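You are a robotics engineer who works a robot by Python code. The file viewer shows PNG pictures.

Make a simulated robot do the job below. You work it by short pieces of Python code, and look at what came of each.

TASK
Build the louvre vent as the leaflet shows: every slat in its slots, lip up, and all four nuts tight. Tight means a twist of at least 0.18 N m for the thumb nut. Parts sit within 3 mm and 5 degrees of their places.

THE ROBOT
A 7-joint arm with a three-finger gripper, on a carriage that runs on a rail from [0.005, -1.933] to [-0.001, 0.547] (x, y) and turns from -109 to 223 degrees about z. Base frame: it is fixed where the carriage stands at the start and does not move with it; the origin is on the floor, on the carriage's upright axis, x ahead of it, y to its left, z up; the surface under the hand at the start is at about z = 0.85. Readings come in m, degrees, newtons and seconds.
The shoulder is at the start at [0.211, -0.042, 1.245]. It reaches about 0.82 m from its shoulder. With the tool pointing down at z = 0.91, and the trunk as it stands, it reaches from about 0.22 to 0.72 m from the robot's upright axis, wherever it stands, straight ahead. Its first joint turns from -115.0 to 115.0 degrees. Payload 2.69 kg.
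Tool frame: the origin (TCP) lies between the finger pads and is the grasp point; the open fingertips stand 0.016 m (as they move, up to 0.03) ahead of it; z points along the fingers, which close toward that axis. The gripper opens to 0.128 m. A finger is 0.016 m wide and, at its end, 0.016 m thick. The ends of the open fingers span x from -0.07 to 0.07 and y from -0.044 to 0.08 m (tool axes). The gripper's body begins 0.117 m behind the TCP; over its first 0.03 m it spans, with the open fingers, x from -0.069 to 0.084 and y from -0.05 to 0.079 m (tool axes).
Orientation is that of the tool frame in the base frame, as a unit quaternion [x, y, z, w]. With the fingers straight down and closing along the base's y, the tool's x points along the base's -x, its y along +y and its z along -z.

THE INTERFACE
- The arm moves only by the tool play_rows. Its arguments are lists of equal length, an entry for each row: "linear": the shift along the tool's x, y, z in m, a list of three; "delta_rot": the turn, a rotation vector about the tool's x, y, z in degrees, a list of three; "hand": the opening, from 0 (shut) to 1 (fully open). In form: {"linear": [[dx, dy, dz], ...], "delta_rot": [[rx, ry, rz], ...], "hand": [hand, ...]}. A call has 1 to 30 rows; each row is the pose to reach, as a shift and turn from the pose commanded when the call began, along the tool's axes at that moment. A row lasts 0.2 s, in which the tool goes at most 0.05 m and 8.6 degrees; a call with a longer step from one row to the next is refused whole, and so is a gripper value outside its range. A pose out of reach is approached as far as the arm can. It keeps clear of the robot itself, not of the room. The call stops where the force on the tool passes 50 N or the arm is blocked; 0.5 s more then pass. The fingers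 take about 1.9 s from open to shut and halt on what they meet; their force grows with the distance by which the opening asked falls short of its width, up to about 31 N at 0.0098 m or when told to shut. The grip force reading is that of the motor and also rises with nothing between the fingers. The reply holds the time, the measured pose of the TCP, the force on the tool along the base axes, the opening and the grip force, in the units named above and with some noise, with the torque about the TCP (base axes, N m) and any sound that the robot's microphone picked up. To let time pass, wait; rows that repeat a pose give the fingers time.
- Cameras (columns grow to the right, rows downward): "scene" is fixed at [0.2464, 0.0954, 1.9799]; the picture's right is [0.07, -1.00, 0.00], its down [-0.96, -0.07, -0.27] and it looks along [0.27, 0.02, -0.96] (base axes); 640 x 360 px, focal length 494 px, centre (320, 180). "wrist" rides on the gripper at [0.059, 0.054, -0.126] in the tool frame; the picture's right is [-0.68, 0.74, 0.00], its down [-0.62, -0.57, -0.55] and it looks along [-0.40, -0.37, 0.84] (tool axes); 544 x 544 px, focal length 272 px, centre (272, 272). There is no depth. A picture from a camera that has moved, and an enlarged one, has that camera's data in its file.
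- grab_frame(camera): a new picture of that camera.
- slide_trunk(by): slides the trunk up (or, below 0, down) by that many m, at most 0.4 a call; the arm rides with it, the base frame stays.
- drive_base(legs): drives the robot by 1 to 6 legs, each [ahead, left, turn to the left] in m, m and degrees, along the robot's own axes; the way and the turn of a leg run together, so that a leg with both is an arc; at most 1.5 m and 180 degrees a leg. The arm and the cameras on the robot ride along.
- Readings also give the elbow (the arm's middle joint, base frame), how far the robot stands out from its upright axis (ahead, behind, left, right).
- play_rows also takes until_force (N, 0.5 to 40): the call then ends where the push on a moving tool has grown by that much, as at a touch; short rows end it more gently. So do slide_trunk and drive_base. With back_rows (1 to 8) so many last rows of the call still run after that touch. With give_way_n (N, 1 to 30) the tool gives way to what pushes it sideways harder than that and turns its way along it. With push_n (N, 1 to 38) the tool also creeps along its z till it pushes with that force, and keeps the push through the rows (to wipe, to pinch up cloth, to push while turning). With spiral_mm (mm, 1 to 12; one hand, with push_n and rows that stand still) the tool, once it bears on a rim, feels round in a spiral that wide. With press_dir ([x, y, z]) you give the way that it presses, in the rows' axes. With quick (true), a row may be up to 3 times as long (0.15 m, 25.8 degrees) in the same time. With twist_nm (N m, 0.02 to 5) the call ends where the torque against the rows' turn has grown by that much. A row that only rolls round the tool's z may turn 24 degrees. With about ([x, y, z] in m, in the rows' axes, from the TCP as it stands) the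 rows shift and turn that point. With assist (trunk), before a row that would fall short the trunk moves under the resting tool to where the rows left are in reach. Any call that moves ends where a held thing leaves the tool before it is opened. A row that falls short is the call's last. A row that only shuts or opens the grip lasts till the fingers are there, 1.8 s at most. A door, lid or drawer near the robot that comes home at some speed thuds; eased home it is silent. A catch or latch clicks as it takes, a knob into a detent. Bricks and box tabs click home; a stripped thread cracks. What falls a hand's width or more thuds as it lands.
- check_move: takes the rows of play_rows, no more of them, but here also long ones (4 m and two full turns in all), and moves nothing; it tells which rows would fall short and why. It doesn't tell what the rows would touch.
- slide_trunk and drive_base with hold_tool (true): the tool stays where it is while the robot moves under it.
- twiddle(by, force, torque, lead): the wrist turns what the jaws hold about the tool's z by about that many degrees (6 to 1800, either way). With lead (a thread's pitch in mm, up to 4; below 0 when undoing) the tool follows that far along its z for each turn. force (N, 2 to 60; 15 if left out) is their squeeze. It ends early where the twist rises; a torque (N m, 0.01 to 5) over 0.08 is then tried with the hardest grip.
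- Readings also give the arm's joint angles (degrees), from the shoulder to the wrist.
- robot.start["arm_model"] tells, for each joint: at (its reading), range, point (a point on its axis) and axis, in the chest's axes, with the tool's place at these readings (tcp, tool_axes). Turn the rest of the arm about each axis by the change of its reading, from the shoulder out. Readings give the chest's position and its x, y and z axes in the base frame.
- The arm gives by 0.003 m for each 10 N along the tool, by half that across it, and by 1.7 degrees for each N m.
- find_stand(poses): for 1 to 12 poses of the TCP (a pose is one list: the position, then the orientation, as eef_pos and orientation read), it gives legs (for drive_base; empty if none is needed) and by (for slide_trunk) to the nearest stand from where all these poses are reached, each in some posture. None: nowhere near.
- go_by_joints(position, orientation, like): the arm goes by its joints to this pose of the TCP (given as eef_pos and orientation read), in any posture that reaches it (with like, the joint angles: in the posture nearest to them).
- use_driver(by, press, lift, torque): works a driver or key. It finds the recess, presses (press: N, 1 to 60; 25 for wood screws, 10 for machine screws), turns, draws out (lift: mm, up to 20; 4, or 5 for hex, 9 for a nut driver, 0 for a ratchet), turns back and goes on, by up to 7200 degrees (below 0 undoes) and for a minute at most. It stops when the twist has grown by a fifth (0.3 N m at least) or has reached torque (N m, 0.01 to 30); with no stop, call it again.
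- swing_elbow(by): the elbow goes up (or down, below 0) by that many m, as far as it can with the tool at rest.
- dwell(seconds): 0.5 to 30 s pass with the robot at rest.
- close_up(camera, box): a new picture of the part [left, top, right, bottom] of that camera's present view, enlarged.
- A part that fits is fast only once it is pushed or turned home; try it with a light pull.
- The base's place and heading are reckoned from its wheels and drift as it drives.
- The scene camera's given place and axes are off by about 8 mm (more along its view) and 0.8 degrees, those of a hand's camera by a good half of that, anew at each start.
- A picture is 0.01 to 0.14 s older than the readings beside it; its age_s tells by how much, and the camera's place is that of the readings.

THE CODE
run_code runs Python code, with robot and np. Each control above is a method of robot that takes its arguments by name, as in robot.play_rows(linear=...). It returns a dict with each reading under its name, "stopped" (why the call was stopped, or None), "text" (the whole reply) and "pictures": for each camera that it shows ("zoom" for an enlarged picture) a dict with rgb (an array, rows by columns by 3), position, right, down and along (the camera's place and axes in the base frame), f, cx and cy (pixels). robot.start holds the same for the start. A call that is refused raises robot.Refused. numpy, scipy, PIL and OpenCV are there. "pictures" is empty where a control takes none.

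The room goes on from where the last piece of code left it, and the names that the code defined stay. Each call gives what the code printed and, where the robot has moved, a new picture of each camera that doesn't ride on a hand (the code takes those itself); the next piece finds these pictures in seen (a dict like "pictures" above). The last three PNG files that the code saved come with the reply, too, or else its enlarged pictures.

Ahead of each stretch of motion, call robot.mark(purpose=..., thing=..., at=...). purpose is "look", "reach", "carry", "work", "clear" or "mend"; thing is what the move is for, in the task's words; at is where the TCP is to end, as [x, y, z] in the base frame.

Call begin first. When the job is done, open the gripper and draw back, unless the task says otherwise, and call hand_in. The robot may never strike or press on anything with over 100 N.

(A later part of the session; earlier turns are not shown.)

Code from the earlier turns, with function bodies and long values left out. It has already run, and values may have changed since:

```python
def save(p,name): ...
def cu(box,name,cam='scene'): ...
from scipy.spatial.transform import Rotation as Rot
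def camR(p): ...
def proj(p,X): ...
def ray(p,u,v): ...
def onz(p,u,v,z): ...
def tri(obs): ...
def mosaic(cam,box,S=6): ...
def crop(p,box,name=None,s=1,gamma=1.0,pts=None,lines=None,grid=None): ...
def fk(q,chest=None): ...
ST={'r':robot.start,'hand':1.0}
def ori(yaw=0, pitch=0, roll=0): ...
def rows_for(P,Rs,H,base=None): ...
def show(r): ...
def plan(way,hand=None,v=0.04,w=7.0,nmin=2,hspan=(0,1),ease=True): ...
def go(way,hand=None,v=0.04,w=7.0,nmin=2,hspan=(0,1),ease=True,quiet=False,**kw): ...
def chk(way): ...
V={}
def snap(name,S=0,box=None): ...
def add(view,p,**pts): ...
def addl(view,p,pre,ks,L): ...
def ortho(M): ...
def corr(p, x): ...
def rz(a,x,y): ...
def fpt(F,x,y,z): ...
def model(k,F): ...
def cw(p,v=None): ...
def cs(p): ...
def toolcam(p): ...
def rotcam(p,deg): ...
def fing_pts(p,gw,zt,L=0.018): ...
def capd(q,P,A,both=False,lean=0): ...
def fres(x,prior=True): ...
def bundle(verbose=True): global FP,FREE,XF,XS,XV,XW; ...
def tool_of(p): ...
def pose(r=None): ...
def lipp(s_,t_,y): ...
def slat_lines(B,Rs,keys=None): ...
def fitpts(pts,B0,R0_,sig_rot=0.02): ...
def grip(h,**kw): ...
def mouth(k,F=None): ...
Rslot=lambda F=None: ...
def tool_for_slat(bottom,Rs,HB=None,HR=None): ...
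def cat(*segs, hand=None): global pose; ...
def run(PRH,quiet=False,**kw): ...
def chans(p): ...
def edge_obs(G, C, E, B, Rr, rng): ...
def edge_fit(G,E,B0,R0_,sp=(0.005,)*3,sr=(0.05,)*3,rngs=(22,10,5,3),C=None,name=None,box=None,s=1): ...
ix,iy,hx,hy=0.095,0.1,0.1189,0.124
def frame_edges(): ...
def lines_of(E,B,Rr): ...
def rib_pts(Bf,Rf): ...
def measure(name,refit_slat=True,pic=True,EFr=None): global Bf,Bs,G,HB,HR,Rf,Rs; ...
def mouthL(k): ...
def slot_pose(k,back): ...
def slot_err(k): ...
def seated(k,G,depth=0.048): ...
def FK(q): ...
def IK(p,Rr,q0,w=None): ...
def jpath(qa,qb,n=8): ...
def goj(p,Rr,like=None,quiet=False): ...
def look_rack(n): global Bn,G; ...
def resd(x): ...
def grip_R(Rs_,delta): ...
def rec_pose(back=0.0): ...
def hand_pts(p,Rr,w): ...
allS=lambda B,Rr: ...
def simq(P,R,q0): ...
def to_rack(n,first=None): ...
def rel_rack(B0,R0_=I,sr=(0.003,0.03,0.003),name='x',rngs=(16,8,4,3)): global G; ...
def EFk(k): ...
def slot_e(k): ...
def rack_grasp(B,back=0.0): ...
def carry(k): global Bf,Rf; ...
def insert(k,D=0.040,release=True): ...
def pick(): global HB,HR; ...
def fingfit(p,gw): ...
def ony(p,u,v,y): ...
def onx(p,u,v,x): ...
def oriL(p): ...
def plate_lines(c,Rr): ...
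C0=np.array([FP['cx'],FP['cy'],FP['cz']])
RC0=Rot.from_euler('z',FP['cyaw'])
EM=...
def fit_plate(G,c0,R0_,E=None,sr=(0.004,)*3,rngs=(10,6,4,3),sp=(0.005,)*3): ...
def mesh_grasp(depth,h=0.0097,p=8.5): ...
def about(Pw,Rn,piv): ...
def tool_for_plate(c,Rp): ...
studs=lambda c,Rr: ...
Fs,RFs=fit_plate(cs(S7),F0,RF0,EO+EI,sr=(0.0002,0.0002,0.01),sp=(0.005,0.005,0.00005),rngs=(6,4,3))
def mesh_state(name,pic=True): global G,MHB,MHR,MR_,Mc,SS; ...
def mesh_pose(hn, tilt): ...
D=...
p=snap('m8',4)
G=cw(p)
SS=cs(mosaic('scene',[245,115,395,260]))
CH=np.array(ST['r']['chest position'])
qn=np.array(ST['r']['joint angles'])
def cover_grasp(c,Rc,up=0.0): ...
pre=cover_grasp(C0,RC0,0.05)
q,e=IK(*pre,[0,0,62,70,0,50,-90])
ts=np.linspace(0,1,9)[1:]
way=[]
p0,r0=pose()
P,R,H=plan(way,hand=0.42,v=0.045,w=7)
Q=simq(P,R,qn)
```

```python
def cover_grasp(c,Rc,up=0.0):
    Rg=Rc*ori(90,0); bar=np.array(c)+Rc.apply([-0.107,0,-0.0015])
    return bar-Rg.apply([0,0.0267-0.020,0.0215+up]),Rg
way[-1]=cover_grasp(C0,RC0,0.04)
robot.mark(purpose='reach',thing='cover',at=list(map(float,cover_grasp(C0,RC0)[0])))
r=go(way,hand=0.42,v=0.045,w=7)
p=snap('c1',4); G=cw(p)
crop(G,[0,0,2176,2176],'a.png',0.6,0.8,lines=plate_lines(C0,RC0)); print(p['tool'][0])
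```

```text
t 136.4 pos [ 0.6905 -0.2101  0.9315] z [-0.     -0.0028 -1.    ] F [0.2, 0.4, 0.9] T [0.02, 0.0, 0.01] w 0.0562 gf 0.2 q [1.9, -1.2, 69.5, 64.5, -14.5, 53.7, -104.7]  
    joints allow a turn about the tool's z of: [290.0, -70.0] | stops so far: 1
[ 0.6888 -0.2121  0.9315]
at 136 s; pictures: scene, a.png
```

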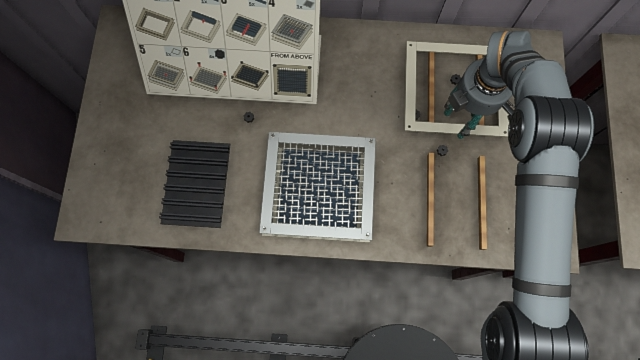

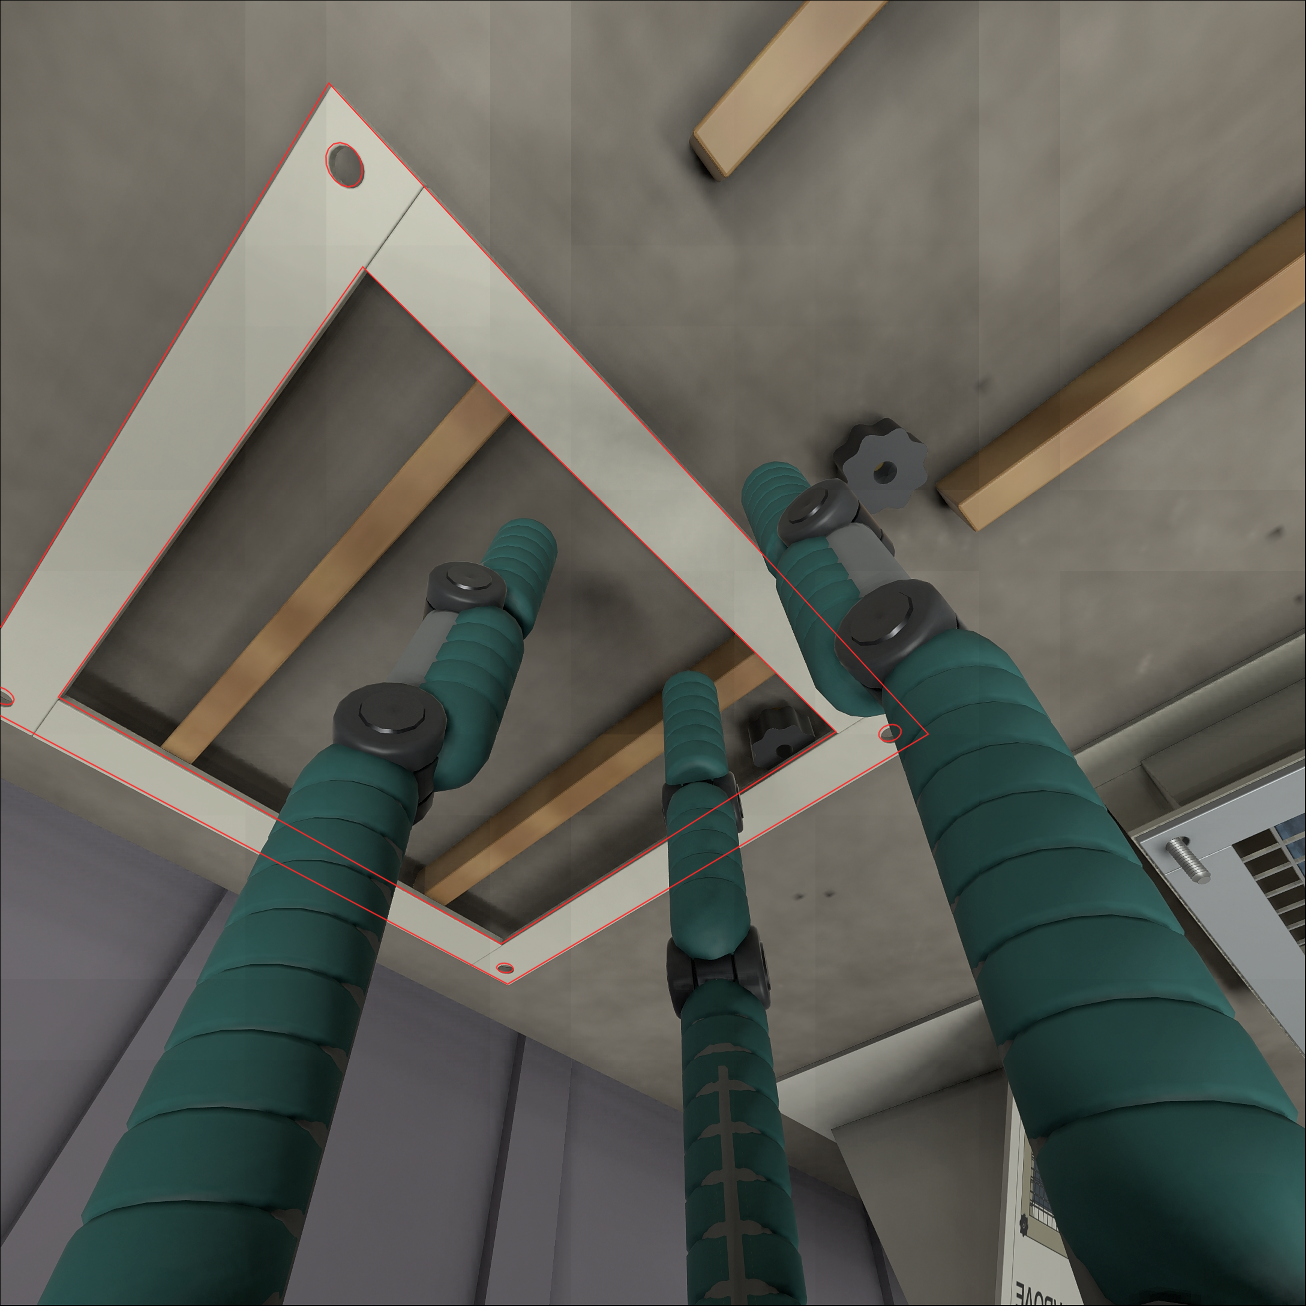

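```python
EC=[([-hx+.003,-hy,0],[hx-.003,-hy,0],[0,1,0],'lum',1,40),([-ix+.003,-iy,0],[ix-.003,-iy,0],[0,-1,0],'lum',1,30),
    ([-hx,-hy+.003,0],[-hx,-0.0,0],[1,0,0],'lum',1,30),([-ix,-iy+.003,0],[-ix,iy-.003,0],[-1,0,0],'lum',1,40),
    ([hx,hy-.003,0],[hx,-hy+.003,0],[-1,0,0],'lum',1,40),([-hx+.02,hy,0],[hx-.003,hy,0],[0,-1,0],'lum',1,40)]
Cc,CR_=fit_plate(G,C0,RC0,EC)
r=go([cover_grasp(Cc,CR_)],v=0.014,w=2)
print((pose()[0]-cover_grasp(Cc,CR_)[0])*1000)
r=grip(0.0)
p=snap('c2',4); G=cw(p); tp,tR=p['tool']; Cc,CR_=fit_plate(G,Cc,CR_,EC,sr=(0.02,)*3)
MHB=tR.inv().apply(Cc-tp); MHR=tR.inv()*CR_; print('in hand',MHB,(MHR*ori(90,0)).as_rotvec(degrees=True))
robot.mark(purpose='carry',thing='cover',at=[0.418,0.1075,0.928])
if 0.03<r['grip_width']<0.045:
    r=go([(tp+[0,0,0.022],tR)],v=0.007)
p=snap('c3',4); G=cw(p); tp,tR=p['tool']
crop(G,[0,0,2176,2176],'a.png',0.6,0.8,lines=plate_lines(tp+tR.apply(MHB),tR*MHR));
```

```text
plate [ 0.7889 -0.2118  0.8732] [-0.2253 -0.1055  0.0484] {0: (33, -0.4), 1: (30, -0.4), 2: (30, 0.1), 3: (40, 0.0), 4: (27, 0.1), 5: (31, -0.1)} [0.02 0.03 0.03 0.4  0.26 0.18]
t 137.5 pos [ 0.6899 -0.2115  0.8916] z [-0.0028 -0.0028 -1.    ] F [0.4, -0.5, -0.9] T [0.0, 0.03, -0.02] w 0.0536 gf 0.0 q [2.0, -1.2, 75.6, 60.8, -13.7, 51.0, -104.3]  
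    joints allow a turn about the tool's z of: [290.0, -70.0] | stops so far: 1
[ 0.0563 -0.1235  0.2617]
t 138.4 pos [ 0.6901 -0.2113  0.8918] z [-0.0014 -0.0014 -1.    ] F [0.6, -0.3, 0.1] T [0.02, 0.01, -0.02] w 0.037 gf 30.3 q [2.0, -1.2, 75.6, 60.8, -13.6, 50.9, -104.2]  
    mean force: [-0.02, 0.04, 0.23] | joints allow a turn about the tool's z of: [290.0, -70.0] | stops so far: 1
plate [ 0.7894 -0.2118  0.8738] [-0.231  -0.0639  0.0757] {0: (17, -0.4), 1: (24, -0.3), 2: (29, 0.0), 3: (23, 0.1), 4: (21, 0.1), 5: (28, -0.0)} [0.02 0.03 0.03 0.36 0.23 0.19]
in hand [ 0.0003 -0.1006  0.0195] [0.2031 0.0845 0.1149]
t 139.8 pos [ 0.689  -0.2107  0.9138] z [-0.0042 -0.0014 -1.    ] F [0.8, 0.3, -4.5] T [-0.06, 0.28, 0.0] w 0.0372 gf 30.7 q [2.1, -1.4, 71.8, 63.7, -13.9, 52.1, -104.6]  
    joints allow a turn about the tool's z of: [290.0, -70.0] | stops so far: 1
at 140 s; pictures: scene, a.png
```

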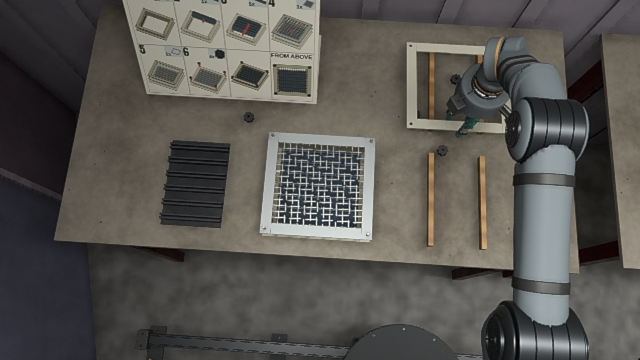

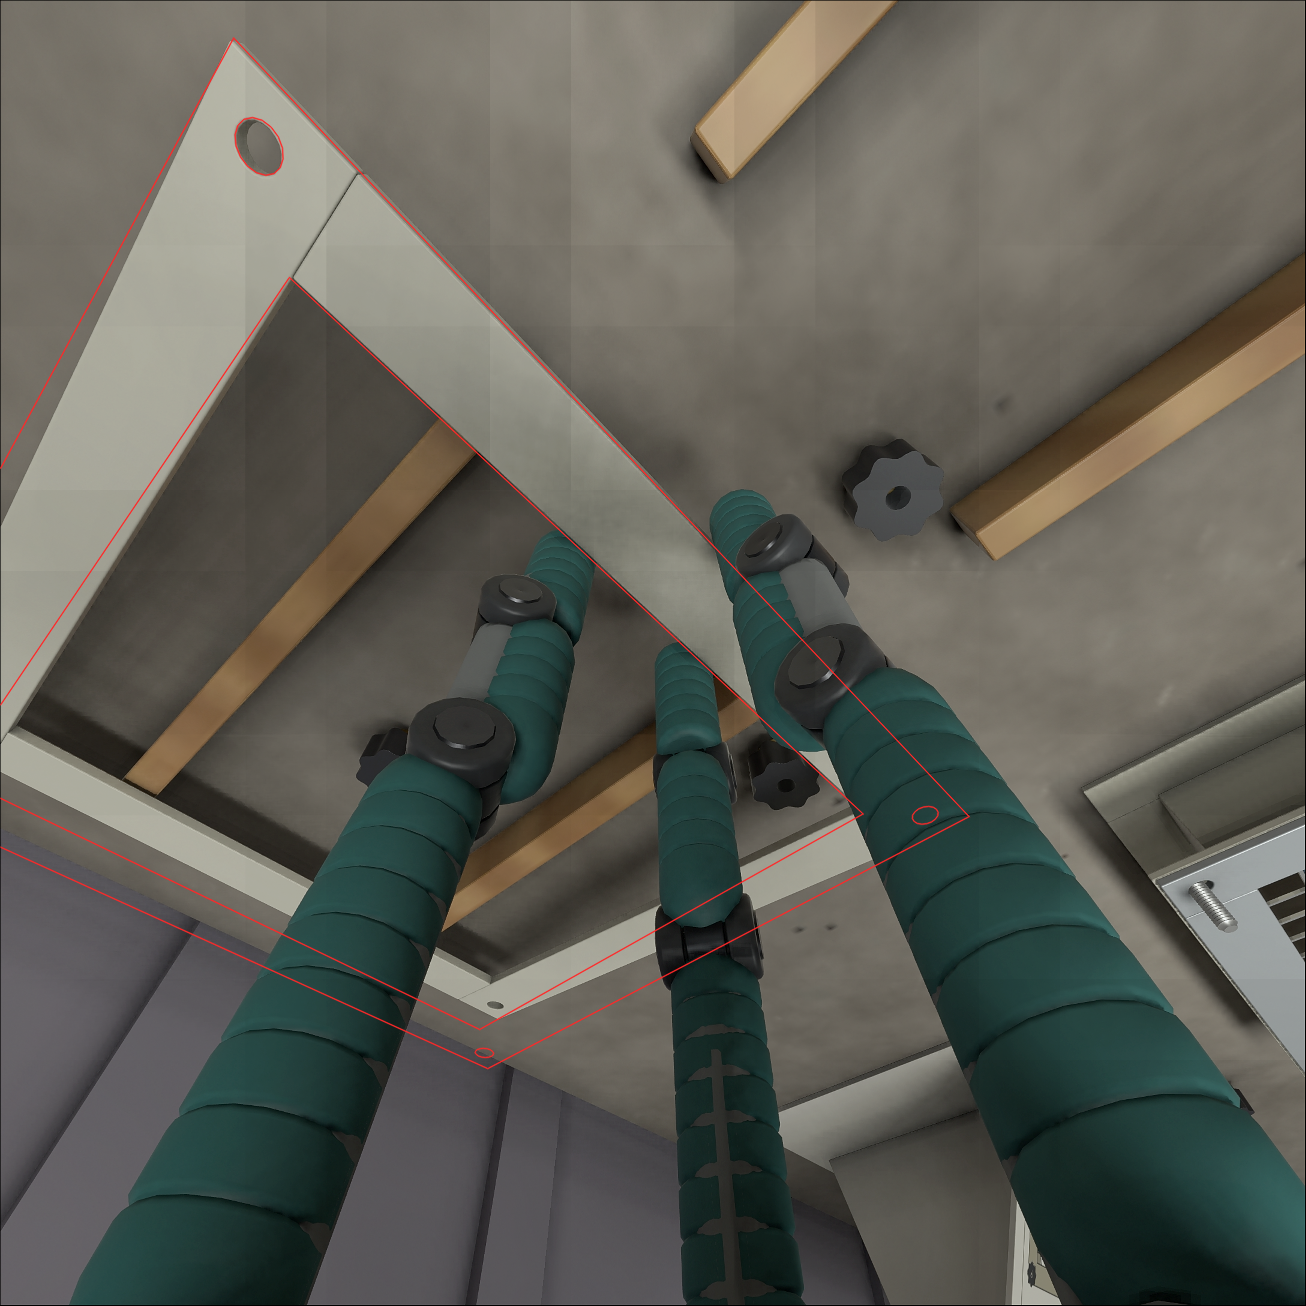

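```python
piv=Cc+CR_.apply([-0.107,0,0])+[0,0,0.022]; Rt_=Rot.from_euler('y',5.6,degrees=True)*CR_
C3,R3=fit_plate(G,piv+Rt_.apply([0.107,0,0]),Rt_,EC,sr=(0.03,)*3,rngs=(20,10,5,3))
print('far bar underside z',C3+R3.apply([0.108,0,-0.003]),'near',C3+R3.apply([-0.107,0,-0.003]))
r=robot.dwell(seconds=1.0); ST['r']=r; show(r)
p=snap('c4',4); G=cw(p); C4,R4=fit_plate(G,C3,R3,EC,sr=(0.03,)*3)
crop(G,[300,0,700,550],'a.png',2,0.8,lines=plate_lines(C4,R4)); crop(G,[0,1100,900,1750],'b.png',1.4,0.7);
```

```text
plate [ 0.7881 -0.2115  0.8845] [-0.2231  5.3893  0.2388] {0: (21, -0.4), 1: (30, -0.3), 2: (29, 0.1), 3: (22, 0.2), 4: (24, 0.1), 5: (29, -0.1)} [0.02 0.03 0.03 0.38 0.24 0.19]
far bar underside z [ 0.8953 -0.2111  0.8713] near [ 0.6813 -0.212   0.8915]
t 140.8 pos [ 0.689  -0.2107  0.9139] z [-0.0042 -0.0014 -1.    ] F [0.9, 0.8, -4.9] T [0.0, 0.21, -0.01] w 0.0372 gf 31.2 q [2.1, -1.4, 71.8, 63.8, -13.9, 52.0, -104.6]  
    mean force: [0.04, 0.07, -4.58] | stops so far: 1
plate [ 0.788  -0.2116  0.8844] [-0.2255  5.4069  0.2485] {0: (21, -0.5), 1: (30, -0.4), 2: (29, 0.1), 3: (22, 0.2), 4: (24, 0.1), 5: (29, -0.1)} [0.02 0.03 0.03 0.38 0.24 0.19]
at 141 s; pictures: scene, a.png, b.png
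```

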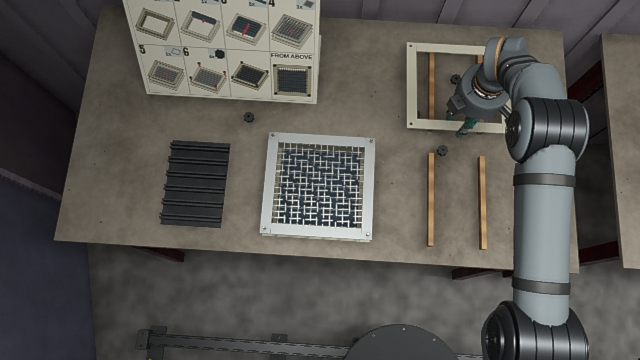

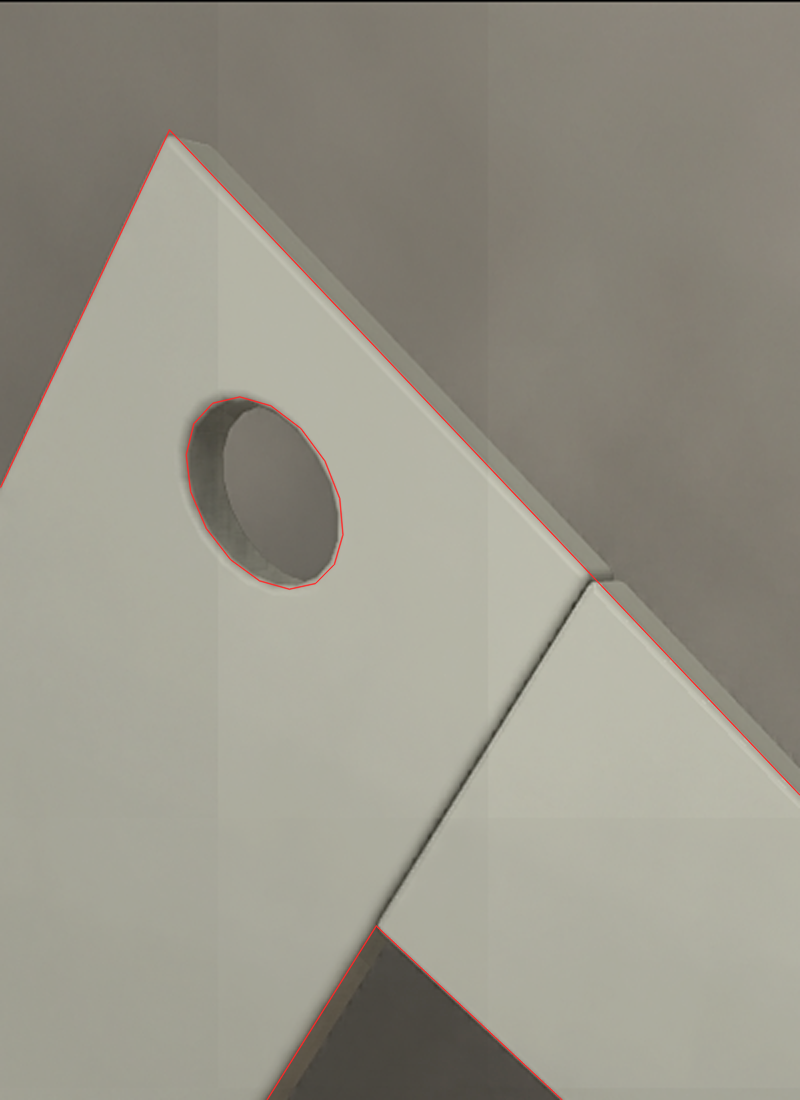

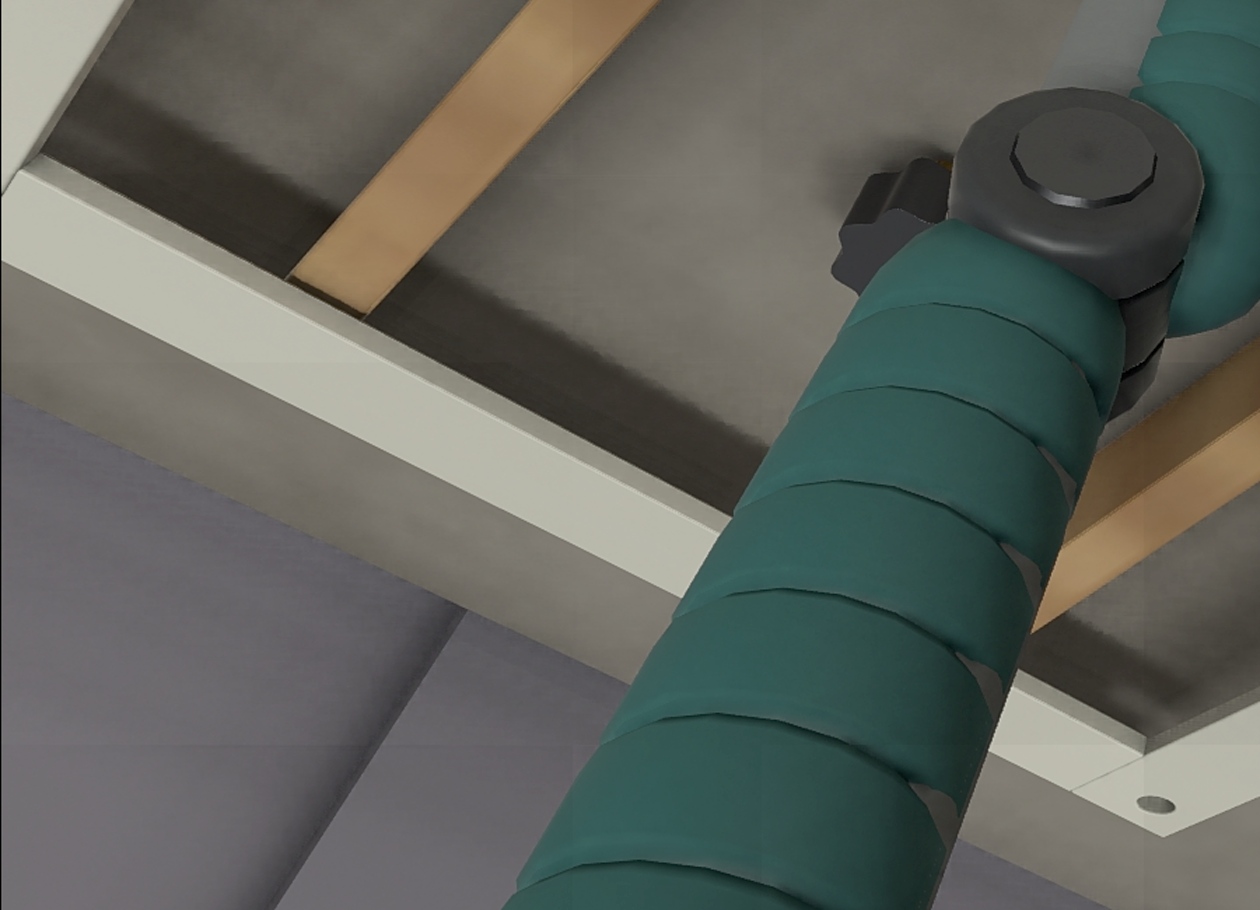

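```python
g3=cw(crop(V['c3'],[0,0,2176,2176],None,0.6))
print('mesh battens far ends',onz(g3,697,130,0.8695),onz(g3,731,178,0.8695),onz(g3,968,521,0.8695),onz(g3,997,558,0.8695))
gm=cw(crop(V['m4'],[0,0,1800,1600],None,0.7)); print('near end',onz(gm,407,608,0.8695),onz(gm,449,645,0.8695))
Sx=cs(mosaic('scene',[400,30,500,260])); crop(Sx,[0,0,600,1380],'a.png',0.9,0.8,lines=[[[x,-0.14,0.8695],[x,-0.165,0.8695]] for x in (0.40,0.62,0.68,0.90)])
tp,tR=pose(); print('near bar top in tool',tR.inv().apply(C4+R4.apply([-0.107,0,0])-tp))
way=[(tp+[-0.208,0,0],ori(90,-4))]
P,R,H=plan(way,v=0.014,w=2); Q=simq(P,R,ST['r']['joint angles']); print(len(P),Q.round()[::4],Q[-1].round(),robot.check_move(**rows_for(P,R,H))['text'])
```

```text
mesh battens far ends [ 0.6191 -0.277   0.8695] [ 0.6189 -0.2661  0.8695] [ 0.6189 -0.1625  0.8695] [ 0.6181 -0.1467  0.8695]
near end [ 0.3993 -0.1477  0.8695] [ 0.3984 -0.1575  0.8695]
near bar top in tool [0.0001 0.0062 0.0204]
16 [[   2.   -1.   71.   66.  -14.   51. -104.]
 [   2.   -1.   63.   87.   -9.   36. -100.]
 [   2.   -1.   57.  105.   -6.   23.  -97.]
 [   2.   -1.   53.  121.   -3.   11.  -93.]] [  2.  -1.  52. 128.  -2.   4. -91.] every row is in reach
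at 141 s; pictures: scene, a.png
```

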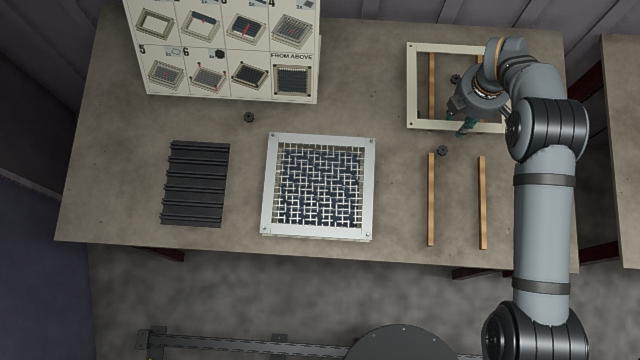

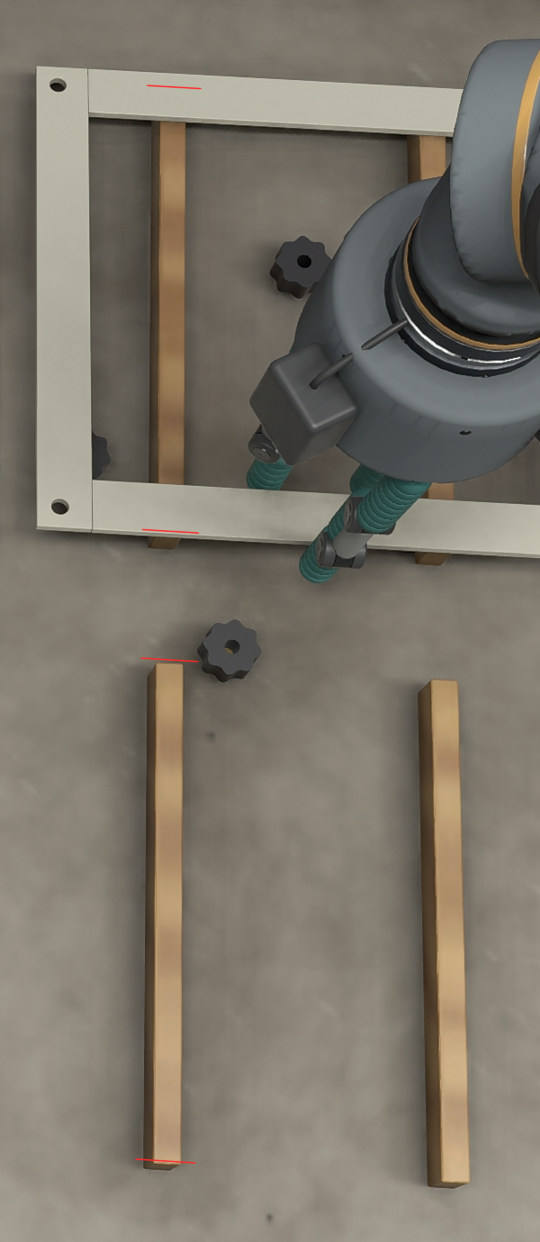

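```python
robot.mark(purpose='mend',thing='cover',at=[0.485,-0.212,0.892])
tp,tR=pose()
r=go([(tp+[-0.05,0,0],tR)],v=0.014,w=2)
Sx=cs(mosaic('scene',[400,30,500,260])); crop(Sx,[0,0,600,1380],'a.png',0.8,0.8,lines=[[[x,-0.14,0.8695],[x,-0.165,0.8695]] for x in (0.40,0.62,0.68,0.90)])
p=snap('c5',4); G=cw(p); C5,R5=fit_plate(G,C4+[-0.05,0,0],R4,EC,sr=(0.03,)*3,rngs=(20,10,5,3)); tp,tR=p['tool']
print('near bar top in tool',tR.inv().apply(C5+R5.apply([-0.107,0,0])-tp))
```

```text
t 142.2 pos [ 0.6407 -0.2109  0.9165] z [ 0.0028 -0.0028 -1.    ] F [0.7, 0.9, -4.4] T [-0.05, -0.07, 0.01] w 0.0372 gf 30.3 q [2.2, -1.4, 63.3, 86.0, -9.3, 35.3, -100.0]  
    joints allow a turn about the tool's z of: [290.0, -70.0] | stops so far: 1
plate [ 0.7393 -0.2119  0.8839] [-0.2081  5.2172  0.4831] {0: (22, -0.1), 1: (30, -0.0), 2: (28, 0.0), 3: (1, -0.7), 4: (24, 0.1), 5: (23, -0.7)} [0.03 0.03 0.06 0.37 0.46 0.28]
near bar top in tool [0.0005 0.0072 0.0211]
at 142 s; pictures: scene, a.png
```

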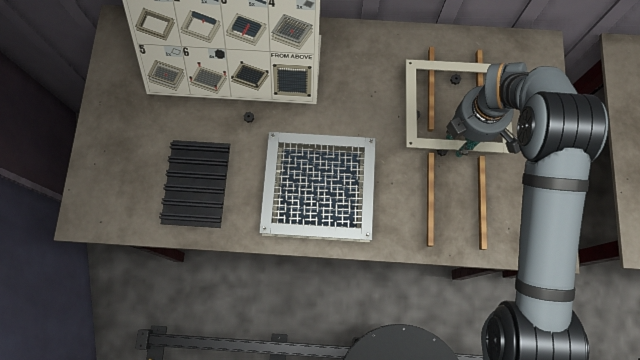

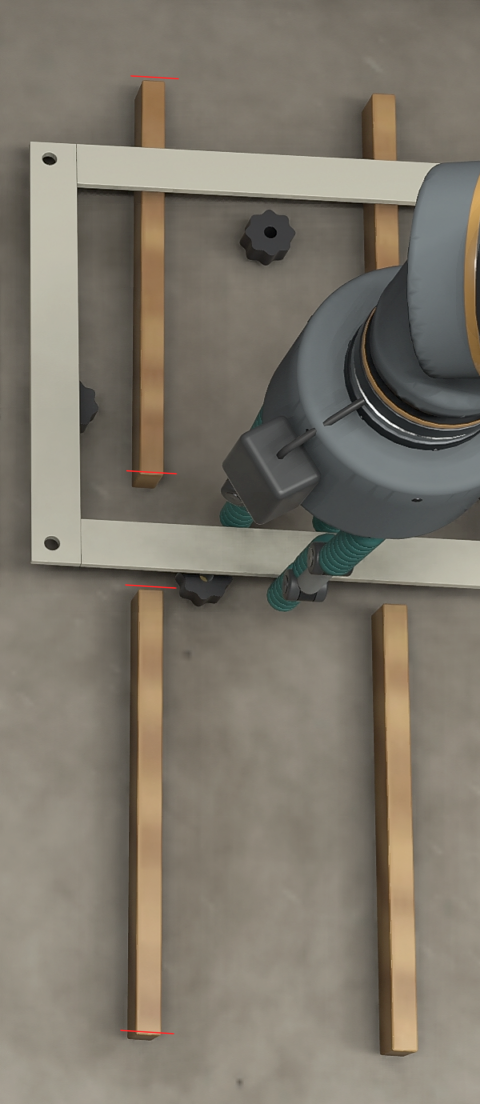

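```python
cx_=cw(crop(V['c4'],[300,0,700,550],None,2)); A=C4+R4.apply([-hx,-hy,0]); d=ray(cx_,210,146); o=cx_['position']; n_=R4.apply([0,0,-1])
tt=np.linalg.lstsq(np.c_[d,-n_],A-o,rcond=None)[0]; print('thickness',tt[1])
tp,tR=pose()
way=[(tp+[-0.06,0,0],tR),(tp+[-0.135,0,-0.008],tR),(tp+[-0.158,0,-0.014],tR)]
P,R,H=plan(way,v=0.014,w=2); print(robot.check_move(**rows_for(P,R,H))['text'])
r=go(way,v=0.014,w=2)
p=snap('c6',4); G=cw(p); tp,tR=p['tool']
Rg_=Rot.from_euler('y',1.9,degrees=True)*RC0
C6,R6=fit_plate(G,tp+tR.apply([0,0.0065,0.021])+Rg_.apply([0.107,0,0]),Rg_,EC,sr=(0.03,)*3,rngs=(24,12,5,3))
print('near bar top in tool',tR.inv().apply(C6+R6.apply([-0.107,0,0])-tp),'near bar top',C6+R6.apply([-0.107,0,0]))
crop(G,[0,0,2176,2176],'a.png',0.55,0.8,lines=plate_lines(C6,R6));
```

```text
thickness 0.0034183456802832878
every row is in reach
t 145.2 pos [ 0.4822 -0.2097  0.9019] z [-0.0042 -0.0042 -1.    ] F [1.1, 0.0, -3.4] T [-0.1, -0.18, -0.01] w 0.0366 gf 30.3 q [3.0, -2.6, 54.7, 131.2, 3.4, -6.6, -90.7]  
    joints allow a turn about the tool's z of: [360.0, -260.0] | stops so far: 1
plate [ 0.5806 -0.2101  0.8774] [-0.1581  2.0017  0.0734] {0: (19, -0.3), 1: (26, -0.4), 2: (29, 0.1), 3: (23, 0.4), 4: (22, 0.1), 5: (29, -0.1)} [0.02 0.03 0.03 0.38 0.24 0.2 ]
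near bar top in tool [0.0001 0.0063 0.0209] near bar top [ 0.4737 -0.2103  0.8811]
at 145 s; pictures: scene, a.png
```

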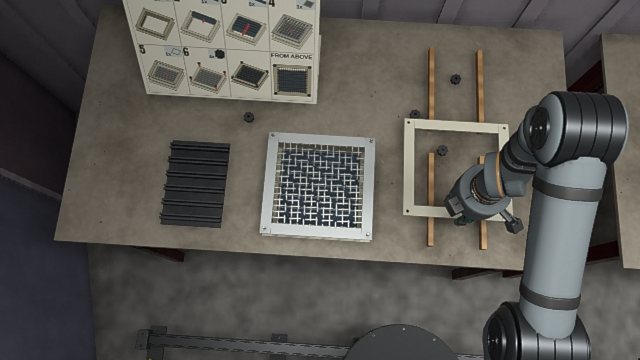

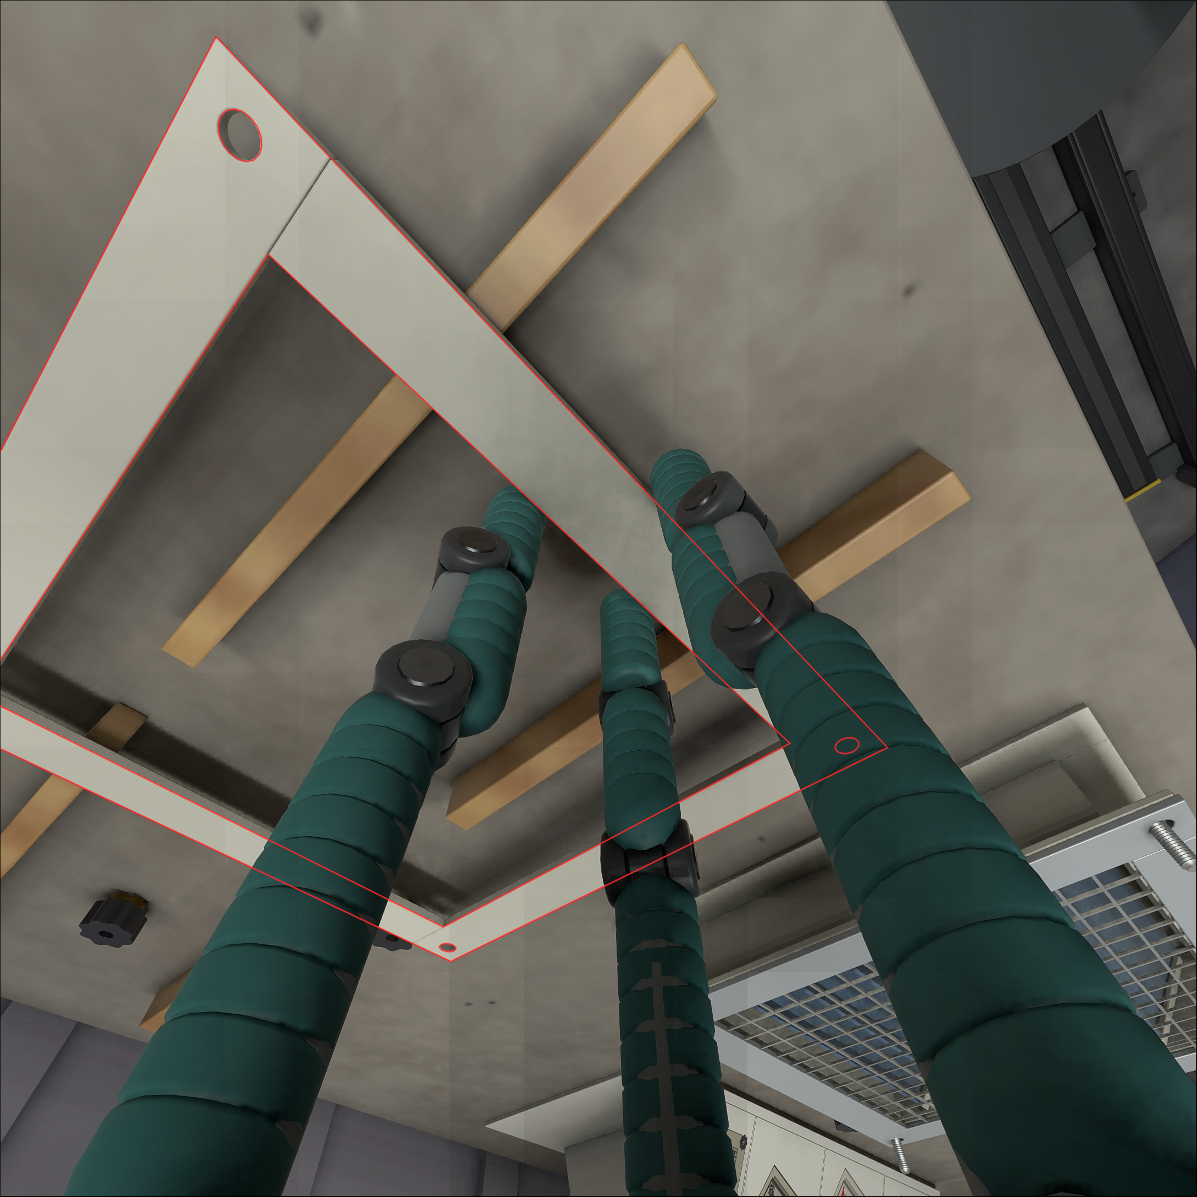

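```python
tp,tR=pose()
r=go([(tp+[0,0,-0.0085],tR)],v=0.003,ease=False,until_force=4)
p0,r0=pose()
robot.mark(purpose='clear',thing='cover',at=list(map(float,p0+[0.02,0.03,0.095])))
Z=[0,0.002,0.012,0.028]; 
P=[p0+[0,0,z] for z in Z]+[p0+[0.004,0.005,0.05],p0+[0.012,0.015,0.075],p0+[0.02,0.028,0.092],p0+[0.023,0.033,0.097]]
Rl=[r0]*4+[ori(90,-a_) for a_ in (2,5,8,9)]
prh=(P,Rl,[0.34,0.36,0.36,0.36,0.3,0.22,0.17,0.17],(p0,r0)); print(robot.check_move(**rows_for(*prh))['text'])
r=run(prh)
p=snap('c7',4); G=cw(p); C7,R7=fit_plate(G,[0.5806,-0.210,0.8735],RC0,EC,rngs=(16,8,5,3))
crop(G,[0,0,2176,2176],'a.png',0.55,0.8,lines=plate_lines(C7,R7));
```

```text
t 146.6 pos [ 0.4828 -0.2098  0.8941] z [-0.0071 -0.0043 -1.    ] F [0.2, -0.5, -3.4] T [0.03, 0.27, 0.04] w 0.0366 gf 30.4 q [3.0, -2.6, 56.3, 130.4, 3.5, -7.4, -90.4] STOP: stopped in row 3: the force on the tool changed by as much as was asked; the commanded pose now lies on the row's line, as far along as the tool got
    joints allow a turn about the tool's z of: [360.0, -90.0] | stops so far: 1 | stopped in row 3: the force on the tool changed by as much as was asked; the commanded pose now lies on the row's line, as far along as the tool got
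every row is in reach
t 148.9 pos [ 0.5047 -0.1771  0.9905] z [-0.1537 -0.0014 -0.9881] F [0.6, 0.0, 0.6] T [-0.01, 0.03, -0.03] w 0.0216 gf 0.1 q [1.1, -5.5, 41.0, 118.3, -7.5, 34.0, -95.5]  
    joints allow a turn about the tool's z of: [280.0, -80.0] | stops so far: 1
plate [ 0.582  -0.2111  0.872 ] [-0.1044 -0.0818  0.2176] {0: (31, -0.3), 1: (30, -0.3), 2: (30, 0.4), 3: (31, 0.3), 4: (27, 0.1), 5: (11, -0.2)} [0.03 0.04 0.06 0.71 0.62 0.28]
at 149 s; pictures: scene, a.png
```

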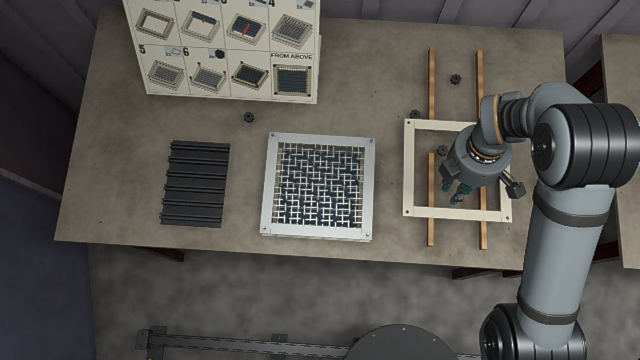

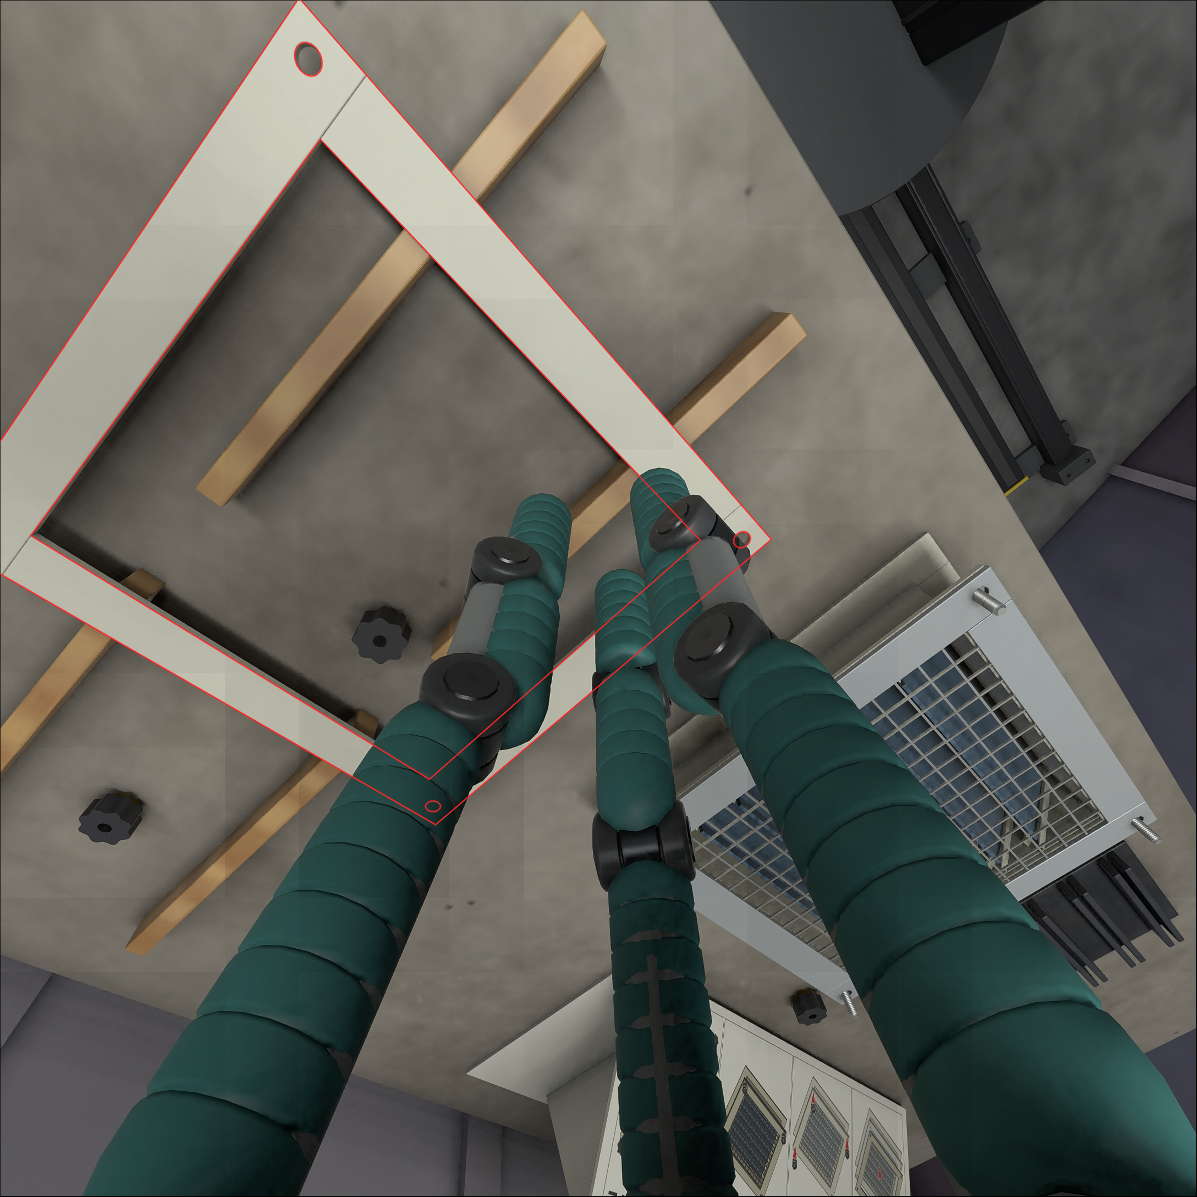

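```python
robot.mark(purpose='reach',thing='cover',at=[0.461,-0.211,0.872])
r=robot.drive_base(legs=[[0,-0.32,0]],hold_tool=True); ST['r']=r; show(r); print(r['robot x, y, heading'],r['chest position'])
CH=np.array(ST['r']['chest position']); qn=np.array(ST['r']['joint angles'])
tgt=np.array([0.412,-0.211,0.915]); q,e=IK(tgt,oriL(10),[-40,-62,98,100,-105,88,-94]); print(q,e)
lowest=[]
for t in np.linspace(0,1,13):
    a_,b_,_=FK(qn+(q-qn)*t); hp=hand_pts(a_,b_,0.022); k=hp[:,0]+hp[:,3]>0.359
    lowest.append((hp[k,2]-hp[k,3]).min())
print(np.round(lowest,3)); jpath(qn,q,6)
```

```text
t 155.8 pos [ 0.5063 -0.1799  0.9907] z [-0.1523  0.     -0.9883] F [-1.0, 0.4, 0.8] T [0.01, 0.02, 0.01] w 0.0216 gf 0.0 q [-25.4, -13.2, 55.2, 82.1, -8.5, 58.1, -71.8]  
    stops so far: 1
[0.0037, -0.521, 0.0] [0.0023, -0.5218, 1.2795]
[ -38.968   -63.8302  100.6312  102.2898 -108.8245   90.3969  -93.6772] 2.0946722921045657e-05
[0.957 0.927 0.905 0.892 0.885 0.884 0.887 0.892 0.897 0.901 0.902 0.9   0.893]
0.0 [ 0.5056 -0.1803  0.9903] [-0.1505 -0.0008 -0.9886] wrist [ 0.5478 -0.18    1.2671] elbow [ 0.4041 -0.2947  1.4145]
0.17 [ 0.4335 -0.2277  0.9423] [-0.1585 -0.3581 -0.9201] wrist [ 0.4778 -0.1274  1.2   ] elbow [ 0.3783 -0.243   1.3796]
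0.33 [ 0.4014 -0.2788  0.9232] [ 0.0145 -0.6428 -0.7659] wrist [ 0.3974 -0.0988  1.1376] elbow [ 0.3395 -0.199   1.343 ]
0.5 [ 0.403  -0.3088  0.9227] [ 0.3139 -0.761  -0.5677] wrist [ 0.3151 -0.0957  1.0817] elbow [ 0.2904 -0.1661  1.3052]
0.67 [ 0.4194 -0.3039  0.9284] [ 0.6418 -0.669  -0.3748] wrist [ 0.2396 -0.1166  1.0334] elbow [ 0.235  -0.1471  1.267 ]
0.83 [ 0.4279 -0.266   0.9286] [ 0.8915 -0.3886 -0.2329] wrist [ 0.1783 -0.1572  0.9938] elbow [ 0.1777 -0.1432  1.2291]
1.0 [ 0.412 -0.211  0.915] [ 0.9848 -0.     -0.1736] wrist [ 0.1363 -0.211   0.9636] elbow [ 0.1232 -0.1541  1.192 ]
at 156 s; pictures: scene
```

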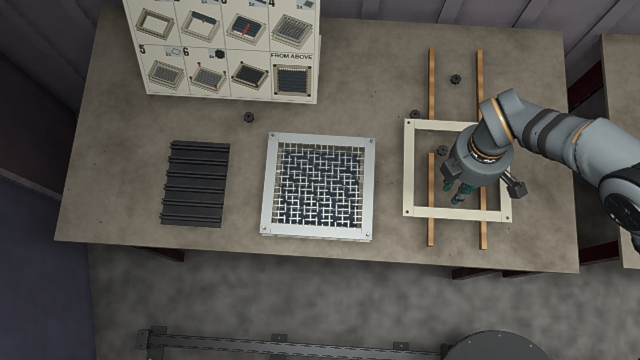

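```python
tgt=np.array([0.412,-0.211,0.932]); q,e=IK(tgt,oriL(10),[-40,-62,98,100,-105,88,-94])
r=goj(tgt,oriL(10),q)
p=snap('c8',4); G=cw(p)
EM2=EM+[([-hx+.003,-hy,0],[hx-.003,-hy,0],[0,1,0],'lum',1,30)]
Mc,MR=fit_plate(G,[0.582,-0.211,0.8732],R7,rngs=(16,8,4,3))
def cov_grasp(depth,h=0.0099,p=8.0):
    Rg=Rot.from_euler('z',MR.as_rotvec()[2])*oriL(p); sph=Mc+MR.apply([-hx+depth,0,-0.0238+h]); return sph-Rg.apply([0,-0.00945,0.0248]),Rg
crop(G,[0,0,1800,1600],'a.png',0.7,0.8,lines=plate_lines(Mc,MR)); print(cov_grasp(-0.014)[0])
```

```text
t 158.5 pos [ 0.4117 -0.2103  0.9327] z [ 0.9855  0.0017 -0.1695] F [-0.5, -0.2, -1.2] T [0.0, -0.06, 0.02] w 0.0216 gf 0.0 q [-38.8, -64.2, 94.8, 110.3, -109.3, 90.4, -91.7]  
    stops so far: 1
plate [ 0.5829 -0.2104  0.8726] [ 0.1479 -0.0541  0.3907] {0: (40, -0.1), 1: (39, -0.1), 2: (38, 0.1), 3: (30, 1.2), 4: (40, -0.0)} [0.19 0.05 0.11 0.3  0.41 0.26]
[ 0.4268 -0.2114  0.8714]
at 159 s; pictures: scene, a.png
```

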